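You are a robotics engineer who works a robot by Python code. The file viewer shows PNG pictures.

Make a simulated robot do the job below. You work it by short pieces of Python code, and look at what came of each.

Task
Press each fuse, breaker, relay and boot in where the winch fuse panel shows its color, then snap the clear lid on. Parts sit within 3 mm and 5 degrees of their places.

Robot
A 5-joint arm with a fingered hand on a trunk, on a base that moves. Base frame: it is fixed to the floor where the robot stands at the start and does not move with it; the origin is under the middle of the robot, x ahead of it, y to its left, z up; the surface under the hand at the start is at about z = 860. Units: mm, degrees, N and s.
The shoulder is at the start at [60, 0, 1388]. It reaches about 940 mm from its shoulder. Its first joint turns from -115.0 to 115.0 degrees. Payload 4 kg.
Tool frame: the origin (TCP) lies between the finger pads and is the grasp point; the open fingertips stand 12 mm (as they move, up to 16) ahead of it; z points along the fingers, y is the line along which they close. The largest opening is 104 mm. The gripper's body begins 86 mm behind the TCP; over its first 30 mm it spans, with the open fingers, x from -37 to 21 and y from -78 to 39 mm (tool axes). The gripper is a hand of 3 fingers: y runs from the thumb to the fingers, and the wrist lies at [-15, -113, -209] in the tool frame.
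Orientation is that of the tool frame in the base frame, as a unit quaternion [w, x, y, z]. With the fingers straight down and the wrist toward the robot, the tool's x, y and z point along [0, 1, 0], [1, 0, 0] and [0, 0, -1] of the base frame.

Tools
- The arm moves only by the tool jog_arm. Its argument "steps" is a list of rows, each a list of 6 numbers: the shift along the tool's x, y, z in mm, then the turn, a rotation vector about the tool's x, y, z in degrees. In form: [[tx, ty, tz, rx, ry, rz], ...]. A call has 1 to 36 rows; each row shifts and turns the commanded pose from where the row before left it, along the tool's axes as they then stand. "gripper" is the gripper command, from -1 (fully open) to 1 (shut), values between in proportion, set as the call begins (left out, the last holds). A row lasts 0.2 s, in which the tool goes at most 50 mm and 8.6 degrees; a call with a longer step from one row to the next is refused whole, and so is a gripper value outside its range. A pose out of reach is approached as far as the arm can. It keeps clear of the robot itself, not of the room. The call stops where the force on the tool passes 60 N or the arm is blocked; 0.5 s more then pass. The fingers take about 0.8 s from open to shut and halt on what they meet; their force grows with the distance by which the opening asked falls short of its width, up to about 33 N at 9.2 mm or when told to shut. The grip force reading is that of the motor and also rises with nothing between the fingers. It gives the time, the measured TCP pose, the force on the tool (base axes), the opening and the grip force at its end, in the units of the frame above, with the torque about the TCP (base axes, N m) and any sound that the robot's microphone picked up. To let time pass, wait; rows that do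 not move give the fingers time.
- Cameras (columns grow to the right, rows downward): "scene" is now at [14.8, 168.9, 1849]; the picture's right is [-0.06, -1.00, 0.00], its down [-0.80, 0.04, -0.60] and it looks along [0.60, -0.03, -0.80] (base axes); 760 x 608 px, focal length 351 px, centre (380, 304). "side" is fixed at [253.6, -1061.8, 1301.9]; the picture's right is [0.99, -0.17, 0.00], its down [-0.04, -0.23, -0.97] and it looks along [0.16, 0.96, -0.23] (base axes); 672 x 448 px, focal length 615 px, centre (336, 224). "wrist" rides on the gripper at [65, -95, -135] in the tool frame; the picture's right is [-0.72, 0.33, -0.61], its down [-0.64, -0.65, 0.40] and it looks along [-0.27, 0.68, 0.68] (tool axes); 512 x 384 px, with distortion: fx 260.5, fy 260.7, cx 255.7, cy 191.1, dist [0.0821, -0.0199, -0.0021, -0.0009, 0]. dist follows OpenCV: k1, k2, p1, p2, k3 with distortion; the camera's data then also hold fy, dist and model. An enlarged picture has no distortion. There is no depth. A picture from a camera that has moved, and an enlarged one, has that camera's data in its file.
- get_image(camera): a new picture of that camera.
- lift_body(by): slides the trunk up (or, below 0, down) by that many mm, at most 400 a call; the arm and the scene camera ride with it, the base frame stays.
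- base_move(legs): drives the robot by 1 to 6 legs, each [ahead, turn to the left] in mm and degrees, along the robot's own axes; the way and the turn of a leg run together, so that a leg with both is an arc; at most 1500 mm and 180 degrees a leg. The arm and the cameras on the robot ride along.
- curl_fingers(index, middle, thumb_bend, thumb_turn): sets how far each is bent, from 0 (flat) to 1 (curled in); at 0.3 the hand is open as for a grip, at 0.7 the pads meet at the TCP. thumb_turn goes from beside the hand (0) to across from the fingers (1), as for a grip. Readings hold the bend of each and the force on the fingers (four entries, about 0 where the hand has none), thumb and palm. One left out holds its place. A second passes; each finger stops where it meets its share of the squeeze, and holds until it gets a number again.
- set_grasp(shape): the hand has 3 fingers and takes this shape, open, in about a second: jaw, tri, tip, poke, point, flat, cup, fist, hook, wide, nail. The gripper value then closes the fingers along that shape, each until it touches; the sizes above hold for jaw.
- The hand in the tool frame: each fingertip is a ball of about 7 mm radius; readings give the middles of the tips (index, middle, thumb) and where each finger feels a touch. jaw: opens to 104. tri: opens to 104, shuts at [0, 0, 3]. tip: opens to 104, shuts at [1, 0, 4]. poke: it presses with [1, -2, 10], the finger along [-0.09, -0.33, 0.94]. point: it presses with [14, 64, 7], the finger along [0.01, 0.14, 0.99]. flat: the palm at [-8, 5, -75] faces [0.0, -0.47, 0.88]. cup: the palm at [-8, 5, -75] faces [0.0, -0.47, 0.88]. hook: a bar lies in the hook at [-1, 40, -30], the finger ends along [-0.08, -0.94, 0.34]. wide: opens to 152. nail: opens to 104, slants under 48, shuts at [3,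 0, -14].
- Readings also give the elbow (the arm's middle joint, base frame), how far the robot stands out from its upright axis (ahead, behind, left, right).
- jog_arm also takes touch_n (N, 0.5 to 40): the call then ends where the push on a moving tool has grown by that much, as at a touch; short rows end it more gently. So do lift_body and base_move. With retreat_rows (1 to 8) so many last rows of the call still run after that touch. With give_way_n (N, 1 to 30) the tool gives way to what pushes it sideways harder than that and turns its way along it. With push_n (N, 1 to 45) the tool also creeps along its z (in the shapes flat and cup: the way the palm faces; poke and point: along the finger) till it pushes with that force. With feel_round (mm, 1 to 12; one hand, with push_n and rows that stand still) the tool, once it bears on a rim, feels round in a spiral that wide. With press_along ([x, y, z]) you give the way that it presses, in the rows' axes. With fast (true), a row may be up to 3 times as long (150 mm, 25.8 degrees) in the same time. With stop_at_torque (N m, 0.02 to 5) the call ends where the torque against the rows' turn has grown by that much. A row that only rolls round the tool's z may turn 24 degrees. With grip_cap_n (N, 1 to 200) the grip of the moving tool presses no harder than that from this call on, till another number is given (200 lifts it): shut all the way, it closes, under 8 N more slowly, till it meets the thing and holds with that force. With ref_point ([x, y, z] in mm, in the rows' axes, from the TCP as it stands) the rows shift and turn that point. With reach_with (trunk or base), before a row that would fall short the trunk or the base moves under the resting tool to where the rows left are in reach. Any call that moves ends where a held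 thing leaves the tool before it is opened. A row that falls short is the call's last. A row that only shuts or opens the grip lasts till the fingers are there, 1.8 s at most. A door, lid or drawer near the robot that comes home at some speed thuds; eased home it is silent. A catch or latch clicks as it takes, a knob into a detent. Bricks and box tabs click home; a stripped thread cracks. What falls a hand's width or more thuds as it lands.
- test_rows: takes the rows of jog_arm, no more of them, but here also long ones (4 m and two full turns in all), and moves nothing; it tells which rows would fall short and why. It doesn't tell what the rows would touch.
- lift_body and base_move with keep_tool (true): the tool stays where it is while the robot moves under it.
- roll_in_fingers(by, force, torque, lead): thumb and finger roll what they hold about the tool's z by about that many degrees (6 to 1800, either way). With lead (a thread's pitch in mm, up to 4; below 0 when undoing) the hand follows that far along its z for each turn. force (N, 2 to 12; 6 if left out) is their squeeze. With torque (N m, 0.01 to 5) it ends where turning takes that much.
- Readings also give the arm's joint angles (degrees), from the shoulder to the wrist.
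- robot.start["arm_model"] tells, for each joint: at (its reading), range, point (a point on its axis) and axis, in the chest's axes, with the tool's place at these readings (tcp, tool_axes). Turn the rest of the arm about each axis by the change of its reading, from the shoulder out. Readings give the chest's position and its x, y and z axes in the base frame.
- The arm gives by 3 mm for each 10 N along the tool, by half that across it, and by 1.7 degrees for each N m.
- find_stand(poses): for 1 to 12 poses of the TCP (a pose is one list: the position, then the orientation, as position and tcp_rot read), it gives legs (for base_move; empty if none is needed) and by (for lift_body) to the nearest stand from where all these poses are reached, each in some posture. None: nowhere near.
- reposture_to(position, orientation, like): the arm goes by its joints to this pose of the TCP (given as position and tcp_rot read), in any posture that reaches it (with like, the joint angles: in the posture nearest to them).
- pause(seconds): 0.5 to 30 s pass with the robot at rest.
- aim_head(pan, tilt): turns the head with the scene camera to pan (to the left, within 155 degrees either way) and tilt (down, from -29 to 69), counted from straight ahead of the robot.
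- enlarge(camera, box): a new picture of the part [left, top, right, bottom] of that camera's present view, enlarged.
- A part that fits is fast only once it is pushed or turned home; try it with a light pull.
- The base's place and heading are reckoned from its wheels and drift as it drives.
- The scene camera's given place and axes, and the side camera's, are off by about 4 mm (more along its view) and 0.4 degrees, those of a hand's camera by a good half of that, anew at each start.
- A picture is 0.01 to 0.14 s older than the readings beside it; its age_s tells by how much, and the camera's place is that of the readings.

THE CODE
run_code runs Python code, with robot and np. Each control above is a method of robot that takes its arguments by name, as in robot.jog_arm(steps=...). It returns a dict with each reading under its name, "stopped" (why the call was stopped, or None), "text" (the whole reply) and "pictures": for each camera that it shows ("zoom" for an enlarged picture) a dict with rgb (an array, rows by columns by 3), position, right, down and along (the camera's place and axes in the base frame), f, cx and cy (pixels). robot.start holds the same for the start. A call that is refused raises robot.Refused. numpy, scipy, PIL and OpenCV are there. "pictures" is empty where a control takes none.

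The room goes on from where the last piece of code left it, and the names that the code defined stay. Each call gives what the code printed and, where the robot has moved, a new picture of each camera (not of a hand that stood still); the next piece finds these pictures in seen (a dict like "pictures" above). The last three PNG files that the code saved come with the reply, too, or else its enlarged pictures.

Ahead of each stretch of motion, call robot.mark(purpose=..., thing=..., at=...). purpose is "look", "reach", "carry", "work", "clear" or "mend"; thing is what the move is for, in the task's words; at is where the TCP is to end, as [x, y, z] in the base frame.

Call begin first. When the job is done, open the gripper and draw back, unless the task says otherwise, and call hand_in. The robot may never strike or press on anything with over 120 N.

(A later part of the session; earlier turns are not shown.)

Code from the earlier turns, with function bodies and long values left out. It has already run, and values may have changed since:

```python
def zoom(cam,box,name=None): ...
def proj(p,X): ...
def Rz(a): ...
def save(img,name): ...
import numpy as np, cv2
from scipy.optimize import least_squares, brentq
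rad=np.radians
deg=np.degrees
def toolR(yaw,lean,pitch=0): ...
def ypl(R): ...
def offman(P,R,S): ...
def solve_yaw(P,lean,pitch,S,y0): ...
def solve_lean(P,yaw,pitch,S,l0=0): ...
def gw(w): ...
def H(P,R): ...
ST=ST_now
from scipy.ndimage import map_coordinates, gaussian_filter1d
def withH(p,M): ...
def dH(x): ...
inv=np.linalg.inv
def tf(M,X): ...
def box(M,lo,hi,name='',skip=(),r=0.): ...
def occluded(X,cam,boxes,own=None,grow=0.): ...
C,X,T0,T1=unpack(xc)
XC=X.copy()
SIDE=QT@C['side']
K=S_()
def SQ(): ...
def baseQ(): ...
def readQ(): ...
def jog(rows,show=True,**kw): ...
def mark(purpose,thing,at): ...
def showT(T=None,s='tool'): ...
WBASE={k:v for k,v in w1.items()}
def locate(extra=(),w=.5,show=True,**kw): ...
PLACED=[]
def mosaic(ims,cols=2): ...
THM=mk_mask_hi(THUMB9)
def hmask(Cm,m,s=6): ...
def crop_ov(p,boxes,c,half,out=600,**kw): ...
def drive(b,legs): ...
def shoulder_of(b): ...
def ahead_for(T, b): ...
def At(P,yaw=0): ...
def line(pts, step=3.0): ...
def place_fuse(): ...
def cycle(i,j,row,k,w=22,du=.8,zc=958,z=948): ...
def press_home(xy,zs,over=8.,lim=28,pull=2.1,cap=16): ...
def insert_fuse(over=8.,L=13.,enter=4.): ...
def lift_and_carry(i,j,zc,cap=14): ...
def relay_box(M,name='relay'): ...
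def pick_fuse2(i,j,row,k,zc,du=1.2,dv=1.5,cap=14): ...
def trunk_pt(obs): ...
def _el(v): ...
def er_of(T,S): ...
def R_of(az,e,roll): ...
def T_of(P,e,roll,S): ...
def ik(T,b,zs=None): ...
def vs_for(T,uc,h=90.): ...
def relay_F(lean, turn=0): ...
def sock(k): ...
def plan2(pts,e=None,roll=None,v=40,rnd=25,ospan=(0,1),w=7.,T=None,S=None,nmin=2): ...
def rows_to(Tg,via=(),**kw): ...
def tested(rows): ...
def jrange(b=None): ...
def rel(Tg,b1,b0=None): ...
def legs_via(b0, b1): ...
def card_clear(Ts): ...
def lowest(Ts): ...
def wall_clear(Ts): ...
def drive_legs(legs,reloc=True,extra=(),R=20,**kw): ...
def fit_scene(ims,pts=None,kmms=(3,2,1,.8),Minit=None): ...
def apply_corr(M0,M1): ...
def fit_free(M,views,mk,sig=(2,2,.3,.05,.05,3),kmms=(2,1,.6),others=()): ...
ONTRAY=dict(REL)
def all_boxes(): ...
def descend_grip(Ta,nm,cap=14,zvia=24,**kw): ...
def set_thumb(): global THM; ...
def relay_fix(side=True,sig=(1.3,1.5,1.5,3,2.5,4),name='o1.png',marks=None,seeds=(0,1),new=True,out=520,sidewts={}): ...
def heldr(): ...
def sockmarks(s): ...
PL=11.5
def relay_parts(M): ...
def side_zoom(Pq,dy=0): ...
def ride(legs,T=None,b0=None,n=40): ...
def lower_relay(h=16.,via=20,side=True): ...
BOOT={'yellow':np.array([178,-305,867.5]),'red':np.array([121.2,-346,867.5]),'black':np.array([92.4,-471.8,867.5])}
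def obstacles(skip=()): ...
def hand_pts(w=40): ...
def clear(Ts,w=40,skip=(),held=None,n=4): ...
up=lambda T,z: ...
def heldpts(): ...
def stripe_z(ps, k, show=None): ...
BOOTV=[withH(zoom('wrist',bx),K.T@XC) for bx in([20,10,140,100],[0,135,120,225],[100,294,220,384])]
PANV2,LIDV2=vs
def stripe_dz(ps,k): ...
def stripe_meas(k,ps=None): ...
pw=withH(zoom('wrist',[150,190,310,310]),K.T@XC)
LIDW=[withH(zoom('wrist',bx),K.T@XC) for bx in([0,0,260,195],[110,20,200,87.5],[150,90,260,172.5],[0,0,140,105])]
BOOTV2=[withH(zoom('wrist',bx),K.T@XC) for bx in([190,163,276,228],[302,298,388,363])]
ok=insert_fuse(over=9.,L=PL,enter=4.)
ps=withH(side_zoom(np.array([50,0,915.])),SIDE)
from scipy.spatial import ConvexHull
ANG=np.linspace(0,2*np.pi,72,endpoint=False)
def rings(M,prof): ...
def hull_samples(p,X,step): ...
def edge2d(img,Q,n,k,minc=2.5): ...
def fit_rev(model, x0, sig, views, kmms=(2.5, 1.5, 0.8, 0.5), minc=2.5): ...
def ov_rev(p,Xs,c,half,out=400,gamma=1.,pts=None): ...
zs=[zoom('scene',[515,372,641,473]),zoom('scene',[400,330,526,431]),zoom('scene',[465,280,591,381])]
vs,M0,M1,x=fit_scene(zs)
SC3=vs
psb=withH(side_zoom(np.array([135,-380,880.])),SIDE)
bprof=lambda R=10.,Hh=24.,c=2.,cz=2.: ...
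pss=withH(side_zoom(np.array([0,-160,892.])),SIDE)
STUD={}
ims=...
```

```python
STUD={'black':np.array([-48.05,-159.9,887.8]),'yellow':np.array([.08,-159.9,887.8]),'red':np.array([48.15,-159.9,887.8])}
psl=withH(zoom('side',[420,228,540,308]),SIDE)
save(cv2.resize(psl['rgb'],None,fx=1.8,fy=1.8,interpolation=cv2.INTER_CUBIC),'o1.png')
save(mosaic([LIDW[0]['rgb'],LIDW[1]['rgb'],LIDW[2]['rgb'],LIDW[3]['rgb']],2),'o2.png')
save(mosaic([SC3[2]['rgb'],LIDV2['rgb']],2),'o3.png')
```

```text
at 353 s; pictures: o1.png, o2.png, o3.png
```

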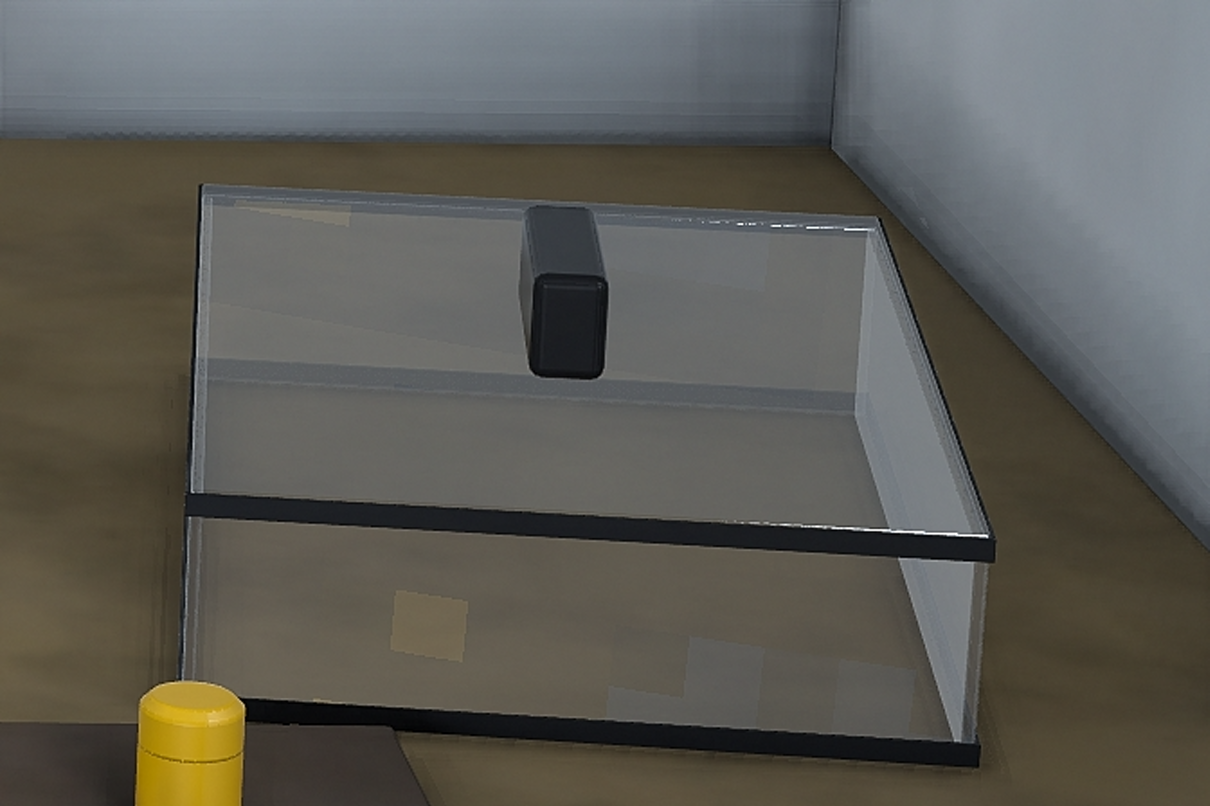

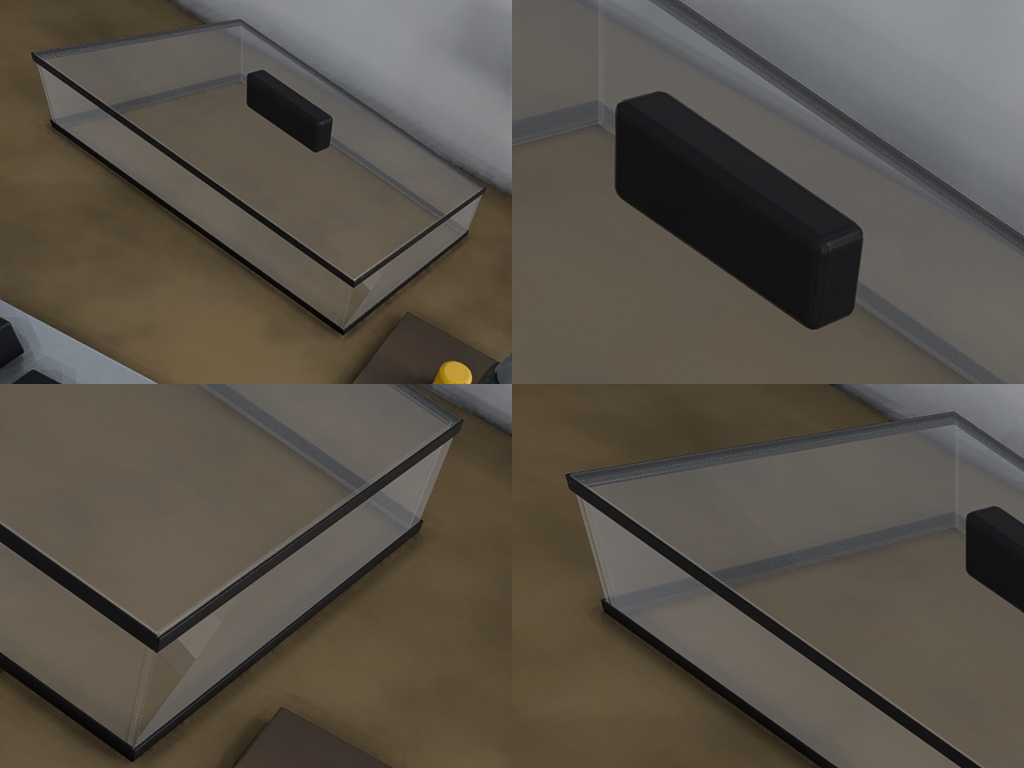

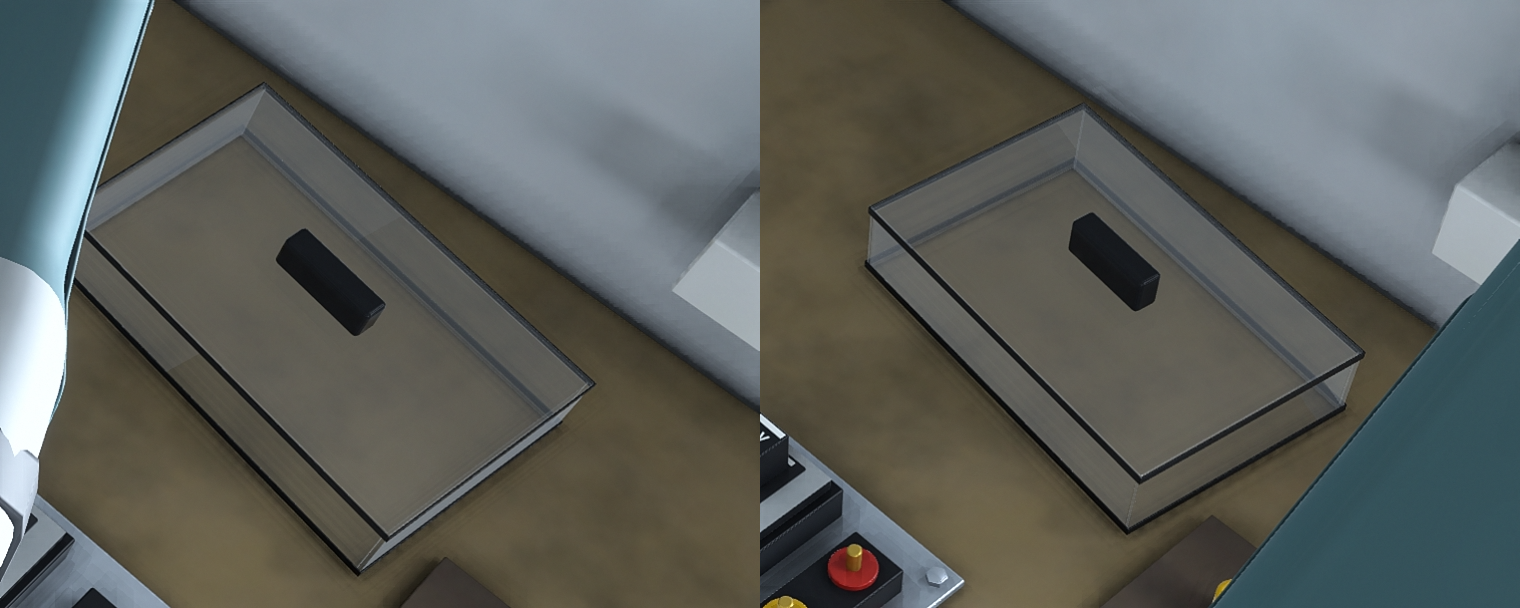

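```python
def bpts(M,lo,hi,r=0.):
    lo,hi=np.array(lo,float),np.array(hi,float);C=np.array([[(lo,hi)[i][0],(lo,hi)[j][1],(lo,hi)[k][2]] for i in(0,1) for j in(0,1) for k in(0,1)])
    if r:
        c=(lo+hi)/2;C=C-np.sign(C-c)*r;D_=np.array([[a,b,c_] for a in(0,.5,1) for b in(0,.5,1) for c_ in(0,.5,1) if a+b+c_>0]);D_/=np.linalg.norm(D_,axis=1)[:,None]
        C=np.concatenate([q+r*D_*np.sign(q-c) for q in C])
    return tf(M,C)
def lid_solids(M,d):
    a,b,Hh,t,fa,fb,fh=d
    return [bpts(M,[-a,-b,Hh-t],[a,b,Hh]),bpts(M,[-a,-b,0],[a,b,t]),bpts(M,[-fa,-fb,Hh],[fa,fb,Hh+fh],2.)]
mod=lambda x:lid_solids(At(x[:3],x[3]),x[4:])
vw=[(p,None,1.) for p in(psl,SC3[2],LIDV2,LIDW[1],LIDW[2],LIDW[3],LIDW[0])]
x,q=fit_rev(mod,[283.7,-122.9,860,-8.7,79.3,121,44,4.5,7,30,20],[4,4,.5,1,1.5,1.5,1,1,1,2,3],vw,kmms=(4,3,2,1.2,.7));print(x,q)
LIDM=At(x[:3],x[3]);LD=x[4:].copy()
save(mosaic([ov_rev(p,mod(x),tf(LIDM,[0,0,30])[0],h,650) for p,h in((psl,110),(SC3[2],140),(LIDV2,140),(LIDW[0],150))],2),'o1.png')
```

```text
[ 282.2  -123.93  859.53   -8.63   78.89  119.84   48.21    4.99    6.91   29.94   15.91] [(596, 0.18), (542, 0.09), (46, 0.53), (922, 0.19), (900, 0.18), (115, 0.1), (845, 0.2), (821, 0.12), (101, 0.09), (120, 0.01), (94, 0.13), (167, 0.18), (234, 0.16), (306, 0.09), (443, 0.07), (320, 0.21), (61, 0.25), (718, 0.09), (604, 0.18), (147, 0.33)]
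at 353 s; pictures: o1.png
```

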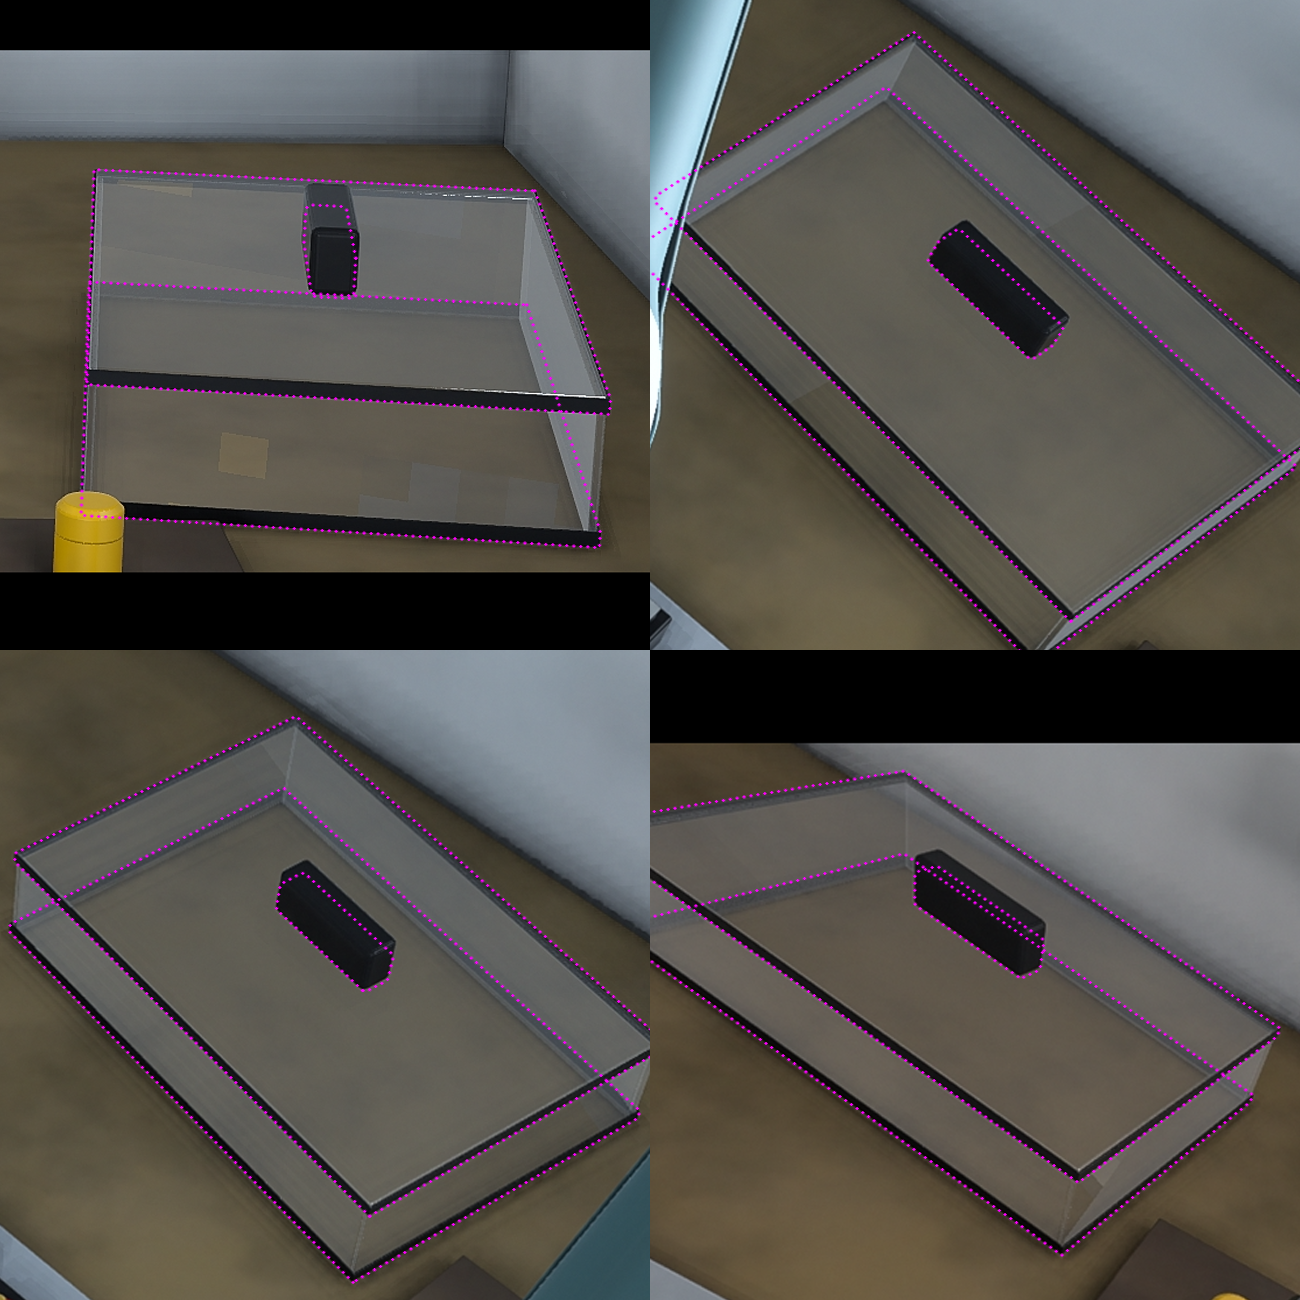

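```python
x0=x.copy();x0[-1]=22
x,q=fit_rev(mod,x0,[2,2,.5,.5,1,1,1,1,1,1,2],vw,kmms=(1.5,1.2,.7));print(x,[a[1] for a in q])
LIDM=At(x[:3],x[3]);LD=x[4:].copy()
def obstacles(skip=()):
    o=[(k,relay_box(v)) for k,v in ONTRAY.items() if k not in skip]
    o+=[(k,box(At(v),[-9,-9,0],[9,9,24.3])) for k,v in BOOT.items() if k not in skip]
    o+=[('stud '+k,box(At(v),[-4,-4,0],[4,4,14])) for k,v in STUD.items() if 'stud '+k not in skip]
    o+=[(B['name'],B) for B in all_boxes() if B['name'] not in('label','loose') and B['name'] not in skip]
    if 'lid' not in skip: o+=[('lid',box(LIDM,[-79,-120,0],[79,120,48.2])),('fin',box(LIDM,[-7,-30,48],[7,30,70.2]))]
    return o
def upright(P,S,lean=0.): return H(P,toolR(solve_yaw(P,lean,0,S,deg(np.arctan2(*(P-S)[1::-1]))),lean))
b0=baseQ();print(b0,SQ())
for h in(72,74,76,78):
    b=np.array([b0[0],b0[1],h]);S_=shoulder_of(b);print('heading',h,S_)
    for k in BOOT:
        Ta=upright(BOOT[k]+[0,0,19],S_);Tb=upright(STUD[k]+[0,0,19],S_);print('  ',k,np.round(ik(Ta,b))[:6],np.round(ik(Tb,b))[:6],'D high',round(ik(up(Tb,35),b)[5]),'yaw',round(ypl(Tb[:3,:3])[0]))
    P=tf(LIDM,[0,0,63])[0];l=solve_lean(P,-8.63,0,S_,8);Ta=H(P,toolR(-8.63,l));Tb=H([0,0,888.9+63],toolR(0,l));s=ahead_for(Tb,b);b2=drive(b,[[s,0]])
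    print('   lid lean',round(l,1),np.round(ik(Ta,b))[:6],'drive',round(s),np.round(b2),np.round(ik(Tb,b2))[:6],'D high',round(ik(up(Tb,48),b2)[5]),'leg',round(np.hypot(b2[0]+91,b2[1]-135)))
```

```text
[ 282.24 -123.91  859.51   -8.63   78.91  119.85   48.19    4.97    7.09   29.69   23.81] [0.17, 0.1, 0.48, 0.19, 0.18, 0.06, 0.19, 0.12, 0.07, 0.01, 0.11, 0.23, 0.16, 0.09, 0.07, 0.2, 0.31, 0.09, 0.18, 0.16]
[-328.62 -240.87   92.68] [-331.42 -180.94 1441.28]
heading 72 [-310.08 -183.81 1441.3 ]
   yellow [ 88.  82.  96. -35.   0. 520.] [ 70.  84. 126. -67.  -0. 380.] D high 351 yaw 2
   red [ 95.  82. 103. -42.   0. 489.] [ 71.  81. 121. -59.   0. 407.] D high 380 yaw 1
   black [109.  82.  97. -37.   0. 514.] [ 70.  88. 131. -75.  -0. 358.] D high 326 yaw 2
   lid lean 9.3 [ 69.  81.  83. -22.  15. 569.] drive 105 [-296. -141.   72.] [ 60.  79. 136. -73.  15. 331.] D high 291 leg 344
heading 74 [-312.08 -183.2  1441.3 ]
   yellow [ 90.  82.  96. -35.   0. 521.] [ 72.  83. 126. -67.  -0. 381.] D high 352 yaw 2
   red [ 96.  82. 103. -42.   0. 491.] [ 73.  81. 121. -58.   0. 408.] D high 381 yaw 1
   black [111.  82.  97. -36.   0. 516.] [ 72.  88. 131. -75.  -0. 359.] D high 327 yaw 2
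   lid lean 9.3 [ 71.  81.  83. -22.  15. 570.] drive 102 [-300. -143.   74.] [ 62.  79. 135. -72.  15. 334.] D high 294 leg 348
heading 76 [-314.1  -182.65 1441.3 ]
   yellow [ 92.  82.  95. -35.   0. 523.] [ 75.  83. 126. -66.  -0. 382.] D high 353 yaw 1
   red [ 98.  82. 103. -42.   0. 492.] [ 75.  80. 120. -58.   0. 410.] D high 382 yaw 1
   black [113.  82.  97. -36.   0. 517.] [ 74.  87. 130. -75.  -0. 359.] D high 328 yaw 2
   lid lean 9.2 [ 73.  81.  82. -21.  15. 572.] drive 100 [-304. -144.   76.] [ 64.  78. 135. -71.  15. 337.] D high 298 leg 351
heading 78 [-316.14 -182.18 1441.3 ]
   yellow [ 94.  83.  95. -34.   0. 525.] [ 77.  83. 126. -66.  -0. 383.] D high 354 yaw 1
   red [100.  82. 102. -41.   0. 494.] [ 77.  80. 120. -58.   0. 411.] D high 384 yaw 1
   black [115.  82.  96. -36.   0. 519.] [ 76.  87. 130. -74.  -0. 360.] D high 329 yaw 2
   lid lean 9.2 [ 75.  81.  82. -21.  15. 574.] drive 98 [-308. -145.   78.] [ 66.  78. 134. -69.  15. 341.] D high 302 leg 355
at 353 s; pictures: none, as the robot has not moved
```

```python
def boot_T(P,S,h=19.5):
    T=upright(P+[0,0,h],S);return upright(P+[0,0,h]-T[:3,:3]@[-2.,0,0],S)
b1=np.array([b0[0],b0[1],72.]);Ta=boot_T(BOOT['black'],shoulder_of(b1));Th=up(Ta,36);Tn=rel(Th,b1);showT(Tn)
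p0=K.T[:3,3].copy();Tc=up(K.T,2.)
rows=rows_to(Tn,via=[[p0[0],p0[1],966],[110,-170,958]],v=42,w=8.,rnd=28,ospan=(.1,.95),T=Tc);print(len(rows),jrange(),clear(K.poses[2:],31,n=5))
legs=[[0,72-b0[2]]];Ts,_=ride(legs,Tn);print(clear(Ts,31));t=tested(rows);print(t);assert t.startswith('every')
mark('clear','grey relay',Tn[:3,3]);K.T=Tc
jog([[0]*6]*2+rows,gripper=gw(31),grip_cap_n=14);K.T=readQ();print(ST['fingertips'])
mark('reach','black boot',Th[:3,3]);drive_legs(legs,R=14)
ps=withH(side_zoom(np.array([50,0,915.])),SIDE);print([stripe_meas(k,ps) for k in(3,2,1,0)])
pw=withH(zoom('wrist',[150,200,310,320]),K.T@XC);ps=withH(side_zoom(BOOT['black']+[0,0,30]),SIDE);X=[rings(At(BOOT['black']+[0,0,.3]),bprof())]
save(mosaic([ov_rev(pw,X,BOOT['black']+[0,0,20],45,600,.7),ov_rev(ps,X,BOOT['black']+[0,0,30],50,600,.7)]),'o1.png')
```

```text
tool [ 147.12 -306.66  923.  ] [-16.46   0.    -0.  ]
12 [[ 68.22  70.63 103.   -52.55  -0.   407.41   0.  ]
 [109.14  79.68 120.91 -36.13  29.93 490.59   0.  ]] [('placed[4, 18]', 19.0), ('yellow', 19.2), ('placed[50, 27]', 19.2), ('placed[50, -81]', 24.6), ('placed[50, -27]', 26.5)]
[('red', 15.2), ('black', 17.3), ('yellow', 19.2), ('rack2b', 26.2)]
every row is in reach
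t 357.4 read [ 149.53 -307.03  925.3 ] [-16.37   0.01   0.26] F [-0.75 -0.7  -0.5 ] w 30.5 ff 0.1 stop None []
[[6.4, 21.9, 3.9], [-10.1, 21.9, 4.1], [-0.5, -23.1, 3.0]]
base [-328.76 -241.53   71.74] None [] []
tool [  95.53 -474.85  924.4 ] [-37.67   0.04   0.11]
coarse (8.86, np.float64(-2.0), np.float64(-0.5), 0)
fix [ 0.12  0.22 -0.05  0.01  0.04  0.03] (220, 0.037, 0.98)
tool [  93.65 -475.13  924.35] [-37.65   0.02   0.15]
base [-330.76 -242.02   71.77]
Traceback (most recent call last):
  File "code129", line 10, in <module>
    ps=withH(side_zoom(np.array([50,0,915.])),SIDE);print([stripe_meas(k,ps) for k in(3,2,1,0)])
                                                           ~~~~~~~~~~~^^^^^^
  File "code114", line 7, in stripe_meas
    a,b=c(i0,1),c(i1,-1);return np.round([((e0+e1)-(a+b))/2/sc_,(b-a)/(e1-e0)],2)
        ~^^^^^^
  File "code114", line 6, in <lambda>
    c=lambda i,sg:np.average(np.arange(max(i-1,0),i+2),weights=np.maximum(sg*g[max(i-1,0):i+2],0))+y0+1
                  ~~~~~~~~~~^^^^^^^^^^^^^^^^^^^^^^^^^^^^^^^^^^^^^^^^^^^^^^^^^^^^^^^^^^^^^^^^^^^^^^
ZeroDivisionError: Weights sum to zero, can't be normalized
at 359 s; pictures: scene, wrist, side, 1206_zoom.png, 1207_zoom.png, 1208_zoom.png
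```

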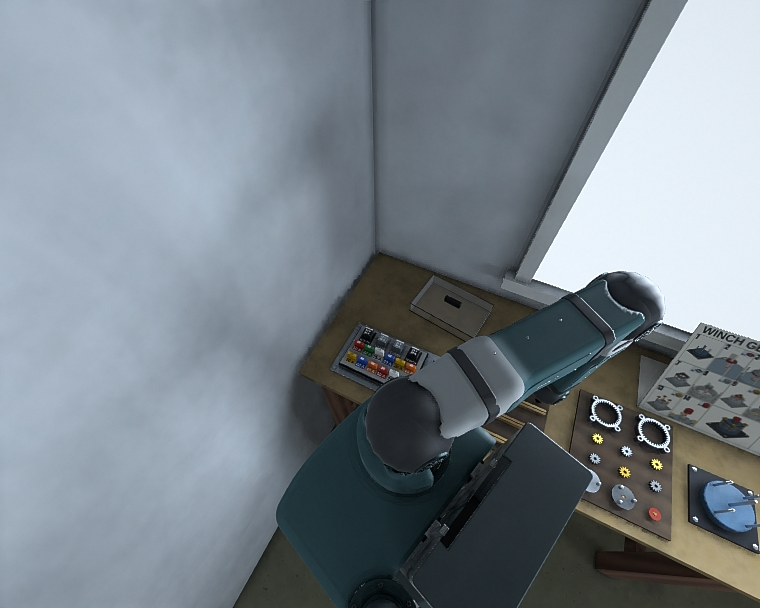

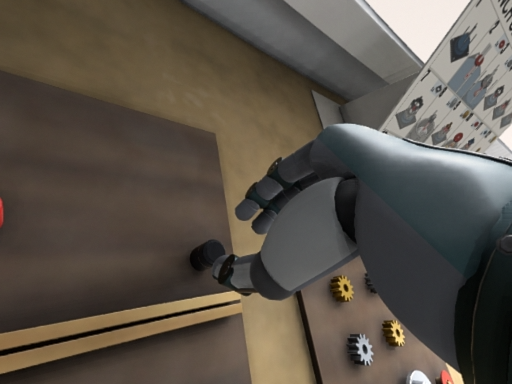

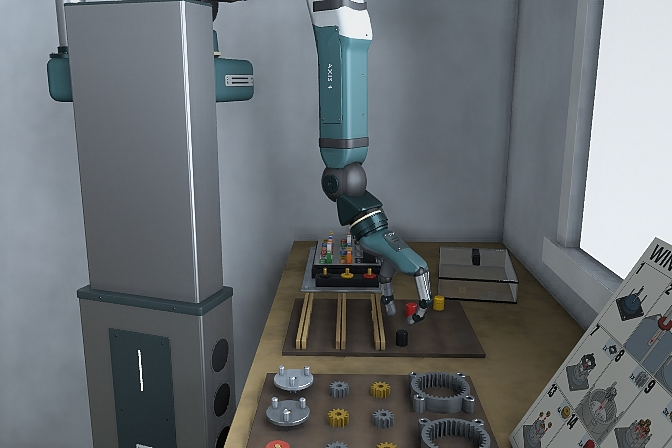

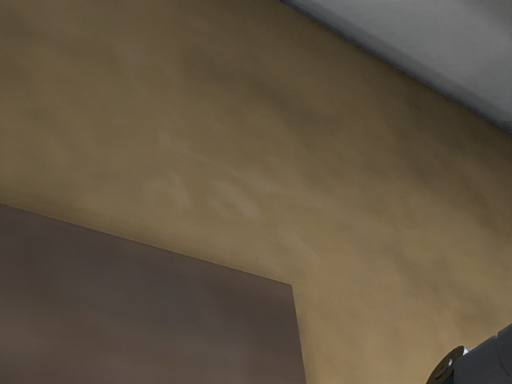

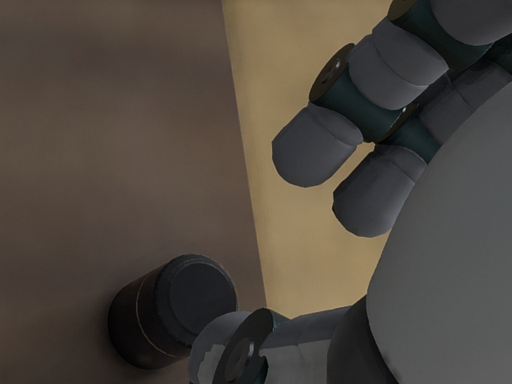

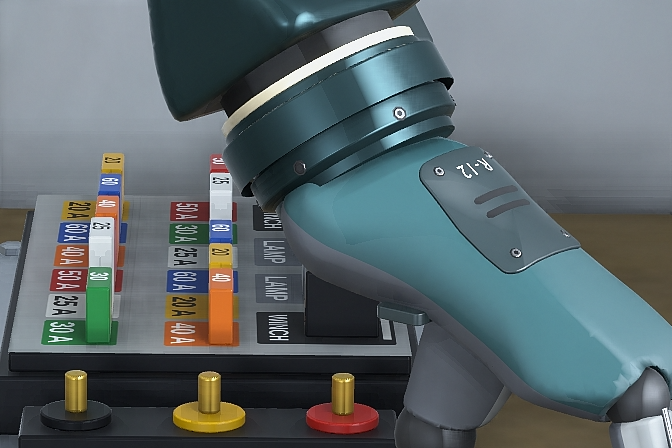

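```python
BP=bprof(9.95,23.7,2.05,2.05)
def boot_views(c,dy=0):
    q=proj(withH(WBASE,K.T@XC),c)[0];bx=[q[0]-46,q[1]-34.5,q[0]+46,q[1]+34.5]
    return withH(zoom('wrist',bx),K.T@XC),withH(side_zoom(c,dy),SIDE)
def thumb_keep(p):
    set_thumb();mk=hmask(K.T@XC,THM)
    def f(Q,n,X,si):
        ok=~mk(X)
        for d in ([3,0],[-3,0],[0,3],[0,-3]): ok&=~mk(X+.3*(d[0]*p['right']+d[1]*p['down']))
        return ok
    return f
def see_boot(k):
    pw,ps=boot_views(BOOT[k]+[0,0,14]);mod=lambda x:[rings(At(x),BP)]
    x,q=fit_rev(mod,[*BOOT[k][:2],867.9],[2,2,.3],[(pw,thumb_keep(pw),1.),(ps,None,.7)]);print(k,'at',x,'moved',x[:2]-BOOT[k][:2],q)
    save(mosaic([ov_rev(pw,mod(x),x+[0,0,14],28,500,.7),ov_rev(ps,mod(x),x+[0,0,22],40,500,.7)]),'o1.png')
    return x
xb=see_boot('black');Ta=boot_T(np.array([*xb[:2],867.9]),SQ());showT(Ta);print(ik(Ta,baseQ()),clear([up(Ta,z) for z in range(0,30,3)],33,skip=('black',)))
```

```text
black at [  92.03 -472.25  867.78] moved [ 0.02 -0.23] [(82, 0.06), (110, 0.16)]
tool [  93.24 -470.66  887.4 ] [-36.91   0.    -0.  ]
[108.68  82.02  97.43 -36.43  -0.   514.16   0.  ] [('rack2b', -1.4), ('tray', 3.9), ('rack2a', 7.1), ('rack1b', 60.1)]
at 359 s; pictures: o1.png
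```

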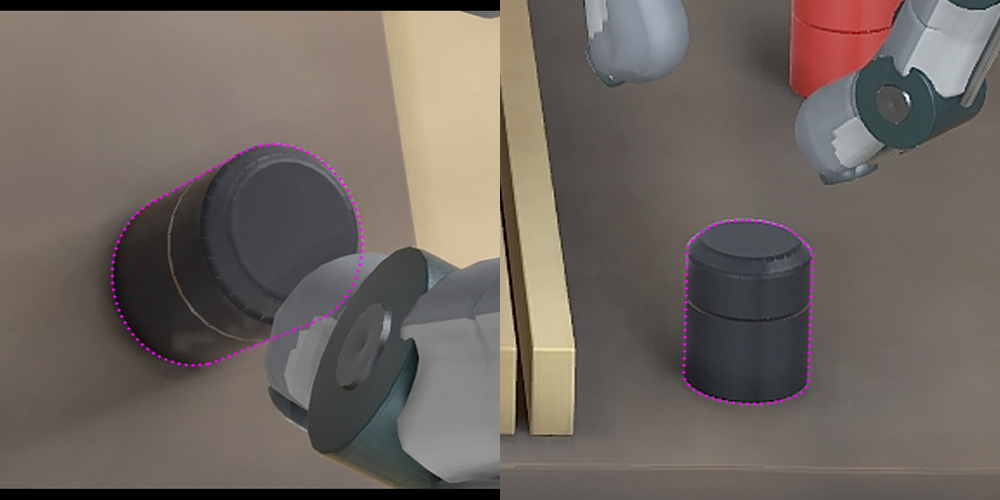

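```python
def grip_boot(k,xb,h=21.,dy=0.,w=None,cap=12):
    Ta=boot_T(np.array([*xb[:2],867.9]),SQ(),h);Ta=upright(Ta[:3,3]+dy*Ta[:3,1],SQ());g=Ta[:3,3];K.nm=k+' boot';K.bk=k;K.sl=STUD[k]
    mark('reach',K.nm,g);jog(rows_to(Ta,via=[g+[0,0,20]],v=14,rnd=10,ospan=(0,.6)),**({'gripper':gw(w)} if w else {}))
    assert abs(np.linalg.norm(ST['wrist_force']))<3.5 and max(ST['finger forces'])<1,'touched something'
    r=jog([[0]*6],gripper=1,grip_cap_n=cap);print(r['finger forces'],r['fingertips'])
    K.F=inv(K.T)@H([*xb[:2],867.9],Rz(rad(ypl(K.T[:3,:3])[0])));BOOT.pop(k)
def heldb(): return [box(K.F,[-10,-10,0],[10,10,24])]
def boot_fix(sig=(1.2,1.2,.8,3,3),name='o1.png',marks=None,side=True,kmms=(2,1.2,.8,.5),out=520):
    M0=K.T@K.F;c=tf(M0,[0,0,12])[0];pw,ps=boot_views(c);K.pw,K.ps=pw,ps
    piv=H([0,0,16.],np.eye(3));MM=lambda x:M0@piv@dH([*x,0])@inv(piv);mod=lambda x:[rings(MM(x),BP)]
    tips=np.array(ST['fingertips']);caps=[]
    for i,t in enumerate(tips):
        sg=1 if i<2 else -1;caps+=[(t+f*np.array([0,sg*(15 if i<2 else 10),-(13 if i<2 else 19)]),8.) for f in np.linspace(0,1.3,6)]
    def fk(p,base=None):
        C=tf(K.T,np.array([a for a,_ in caps]));dep=(C-p['position'])@p['along'];qc=proj(p,C)
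        def f(Q,n,X,si):
            dx=(X-p['position'])@p['along'];d=np.linalg.norm(Q[:,None]-qc[None],axis=2)*dep[None]/p['f']
            ok=~((d<8.3)&(dep[None]<dx[:,None]+4)).any(1)&~occluded(X,p['position'],[B for B in all_boxes() if B['name']=='placed'],None,.3)
            return ok&base(Q,n,X,si) if base else ok
        return f
    vw=[(pw,fk(pw,thumb_keep(pw)),1.)]+([(ps,fk(ps),.8)] if side else [])
    x,q=fit_rev(mod,np.zeros(5),sig,vw,kmms=kmms,minc=1.5);M=MM(x);K.F=inv(K.T)@M
    print('held',x,q,'bottom',M[:3,3],'tilt u,v',np.round(deg(M[:2,2]),2),'in tool',tf(K.F,[0,0,17])[0])
    save(mosaic([ov_rev(pw,mod(x),c,24,out,.65,marks),ov_rev(ps,mod(x),c,30,out,.65,marks)]),name);return M
grip_boot('black',xb,h=21.3,dy=.8,w=27)
locate(heldb(),kmms=(2.5,1.2,.6));M=boot_fix()
```

```text
t 360.2 read [  93.12 -470.52  889.1 ] [-37.03   0.18   0.18] F [ 0.58 -0.27  1.1 ] w 28.1 ff 0.1 stop None []
t 361.7 read [  92.92 -470.57  889.3 ] [-37.03   0.18   0.18] F [ 0.95 -0.07  0.1 ] w 13.2 ff 8.7 stop None ['mean force: [-0.02, 0.2, 0.2]', 'touch: [[2.8, 8.6, 3.7], [-8.2, 8.3, 4.2], [-0.1, -10.3, 4.1]]']
[5.4, 4.1, 0.0, 0.1, 8.0, 0.0] [[5.7, 11.8, 4.0], [-11.4, 11.3, 3.4], [0.7, -15.1, 3.4]]
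fix [-0.11  0.58  0.64  0.1   0.03 -0.15] (153, 0.022, 0.9)
tool [  93.77 -470.56  889.84] [-37.17  -0.09   0.08]
held [-0.58 -0.5  -0.4   1.34  0.86] [(49, 0.06), (82, 0.11)] bottom [  91.18 -471.23  868.15] tilt u,v [-0.1  -1.69] in tool [-2.51 -1.37  4.7 ]
at 362 s; pictures: scene, wrist, side, o1.png
```

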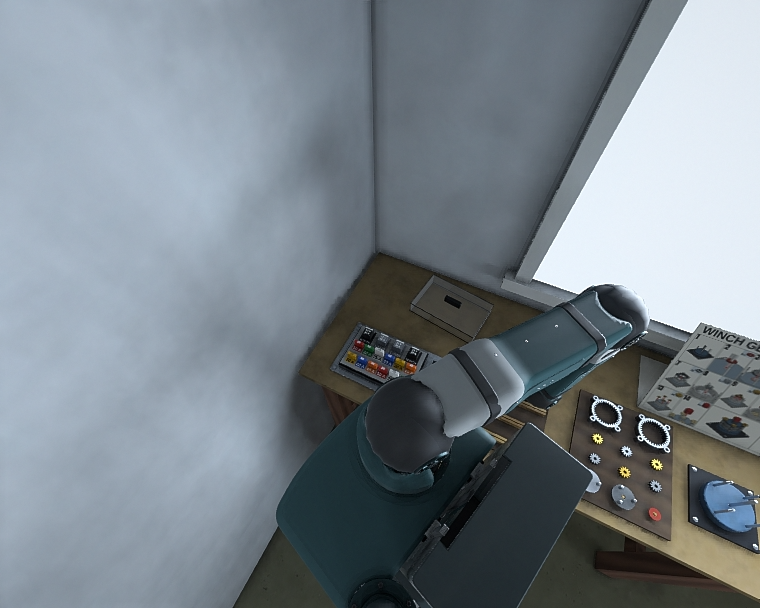

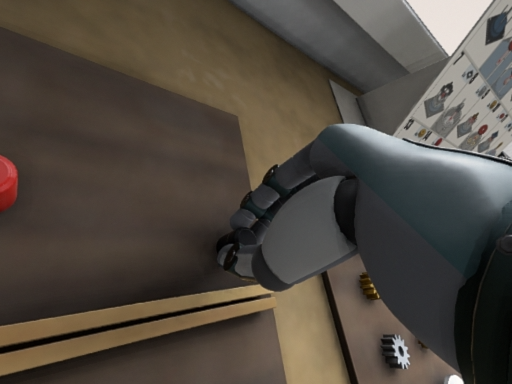

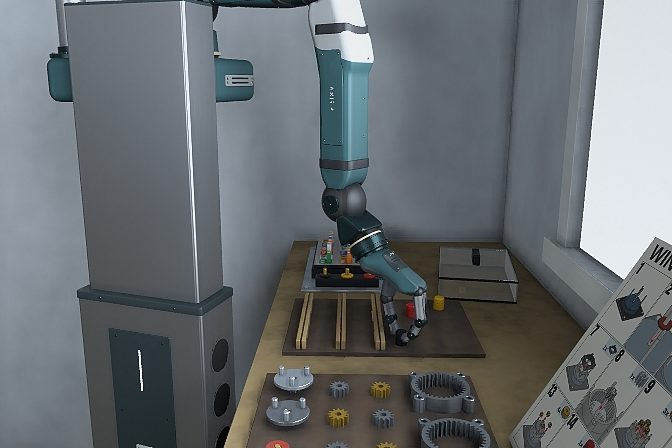

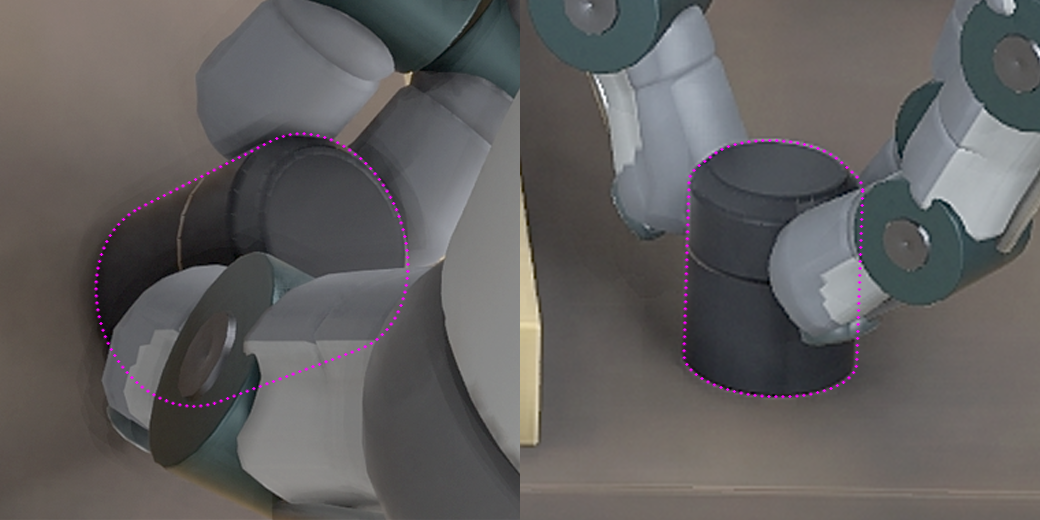

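```python
def boot_goal(P,trust=1.):
    a=K.F[:3,2];a=a*trust+np.array([0,0,-1.])*(1-trust);a/=np.linalg.norm(a);S_=SQ()
    def mk(x): R=toolR(*x);return H(P-R@K.F[:3,3],R)
    def f(x): T=mk(x);return np.r_[deg((T[:3,:3]@a)[:2]),offman(T[:3,3],T[:3,:3],S_)]
    return mk(least_squares(f,[deg(np.arctan2(*(P-S_)[1::-1])),0,0]).x)
def bootpts(): return np.array([[*tf(K.F,[8*np.cos(a),8*np.sin(a),2])[0],2.] for a in np.arange(0,6.2,.785)])
def carry_boot(h=19.,z=940,trust=.6):
    Tg=boot_goal(K.sl+[0,0,h],trust);p0=K.T[:3,3].copy();g=Tg[:3,3]
    rows=rows_to(Tg,via=[[p0[0],p0[1],z],[g[0],g[1],z+4]],v=40,w=8,rnd=22,ospan=(.05,.92));print(len(rows),jrange()[:,5],clear(K.poses[2:],14,held=bootpts()))
    mark('carry',K.nm,g);jog(rows);print(ST['finger forces'])
    locate(heldb(),kmms=(4,2.5,1.2,.6),w=1.);return boot_fix(sig=(.8,.8,.8,2,2),marks=np.array([K.sl+[0,0,13.9]]))
M=carry_boot(h=19.5,z=945)
```

```text
13 [324.6 512.6] [('stud black', 5.8), ('studblock', 23.6), ('stud yellow', 24.8), ('rack2b', 29.6)]
t 364.8 read [ -49.53 -159.18  926.8 ] [ 4.03 -1.   -0.66] F [ 0.39 -0.32  0.5 ] w 11.5 ff 8.5 stop None ['touch: [[3.3, 7.6, 3.7], [-7.5, 8.2, 3.4], [0.1, -9.5, 2.7]]']
[4.6, 4.5, 0.0, 0.0, 7.9, 0.0]
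fix [-1.48 -0.69 -2.34 -0.01 -0.29  0.1 ] (1362, 0.082, 0.85)
tool [ -48.27 -158.09  926.63] [ 3.98 -1.04 -0.7 ]
held [-0.12 -0.08 -0.02 -0.12  0.11] [(43, 0.06), (73, 0.11)] bottom [ -49.6  -160.76  904.94] tilt u,v [ 0.29 -0.31] in tool [-2.59 -1.48  4.73]
at 365 s; pictures: scene, wrist, side, o1.png
```

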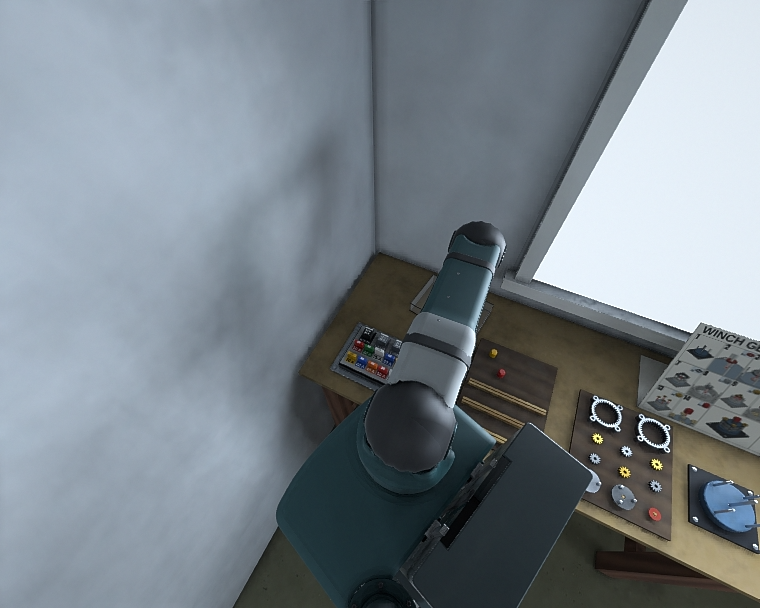

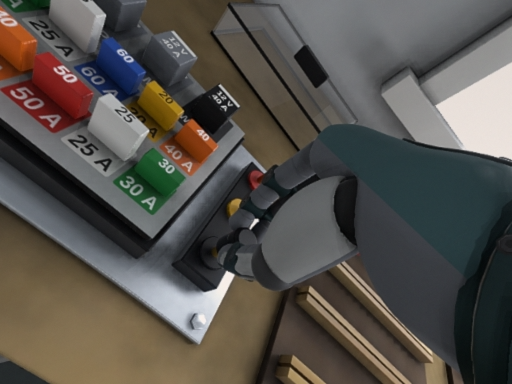

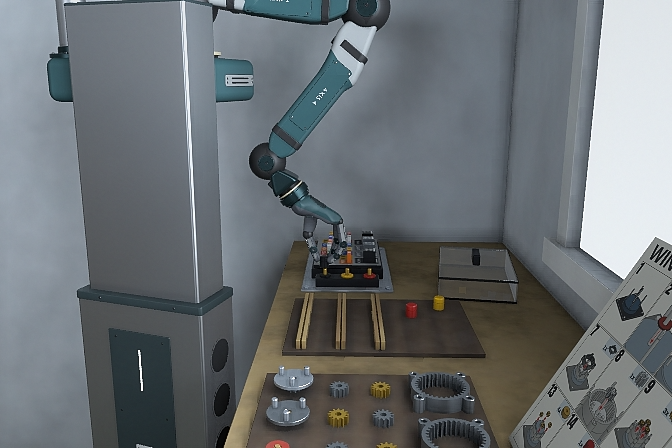

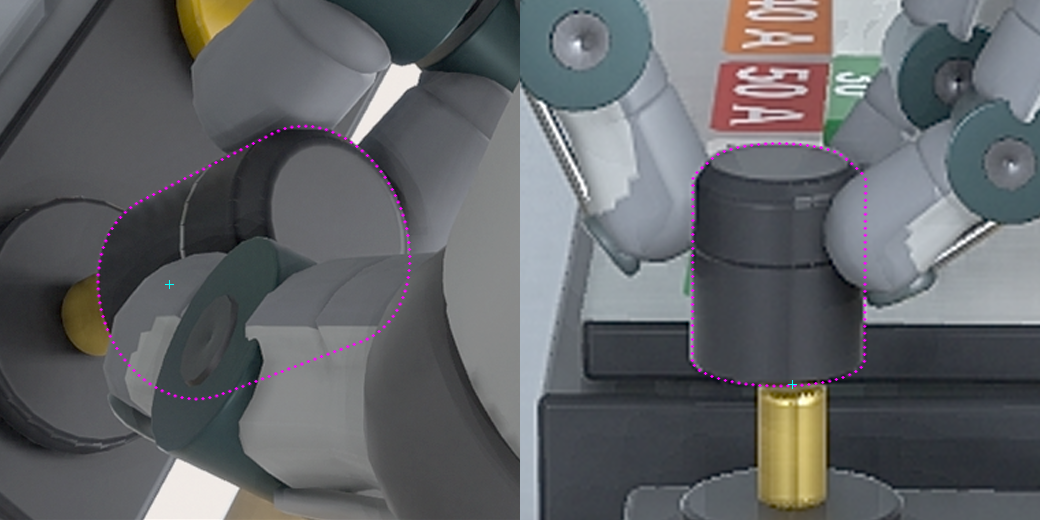

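```python
def insert_boot(over=8.,enter=4.,L=13.9,pull=2.6,cap=16):
    M=K.T@K.F;tip=M[:3,3];d=np.array([K.sl[0]-tip[0],K.sl[1]-tip[1],0]);p0=K.T[:3,3].copy();zs=p0[2]-(M[2,3]-K.sl[2])
    assert np.hypot(*d[:2])<3 and np.abs(deg(M[:2,2])).max()<3,'not lined up'
    xy=(p0+d)[:2];mark('work',K.nm,[*xy,zs]);K.zs=zs
    r=jog(line([[*xy,p0[2]-.5],[*xy,zs+L-enter]],2.5),touch_n=7)
    if r['stopped'] and K.T[2,3]>zs+L-2.: print('met the stud');return False
    return press_home(xy,zs,over,pull=pull,cap=cap)
ok=insert_boot();print(ok,ST['finger forces'],ST['fingertips'])
locate(heldb(),kmms=(2.5,1.2,.6));M=boot_fix(sig=(1,1,2.5,2,2),kmms=(3,2,1.2,.8,.5));print('seat error',M[:3,3]-K.sl)
```

```text
t 366.1 read [ -44.7  -155.86  922.1 ] [ 3.98 -1.   -0.66] F [-0.27  0.24  1.3 ] w 12.0 ff 8.3 stop None ['touch: [[2.9, 8.6, 4.1], [-7.8, 8.7, 4.4], [0.7, -9.4, 2.7]]']
t 368.3 read [ -46.82 -156.9   908.7 ] [ 3.99 -0.99 -0.82] F [-0.68  1.07 14.8 ] w 11.7 ff 15.9 stop None ['mean force: [-0.54, 1.98, 14.95]', 'touch: [[3.3, 6.8, 3.9], [-8.3, 8.0, 2.9], [0.2, -10.4, 3.1]]', 'heard: snap']
!! reading differs from reckoning by 7.212838904137187
t 369.2 read [ -45.55 -155.76  913.9 ] [ 3.98 -0.84 -0.64] F [-1.82 -0.97 -1.2 ] w 11.0 ff 15.6 stop None ['mean force: [-2.18, -0.16, -1.47]', 'touch: [[3.5, 6.9, 4.2], [-7.0, 7.8, 4.7], [0.4, -10.2, 3.1]]', 'heard: pop']
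!! reading differs from reckoning by 5.634930871182539
pressed [-1.    1.79 14.95] pulled [-2.08 -0.68 -1.47] ['heard: pop']
False [8.5, 8.4, 0.1, 0.0, 14.7, 0.0] [[5.8, 9.6, 3.6], [-11.4, 12.3, 4.5], [1.1, -14.5, 2.6]]
fix [-0.24 -1.05 -1.1  -0.03  0.03  0.04] (1205, 0.081, 0.84)
tool [ -45.8  -156.81  912.8 ] [ 4.03 -0.86 -0.61]
held [-0.4  -0.42  0.56  0.26  0.62] [(40, 0.06), (71, 0.13)] bottom [ -47.7  -159.82  891.67] tilt u,v [ 1.03 -0.7 ] in tool [-3.03 -1.86  4.17]
seat error [0.35 0.08 3.87]
at 369 s; pictures: scene, wrist, side, o1.png
```

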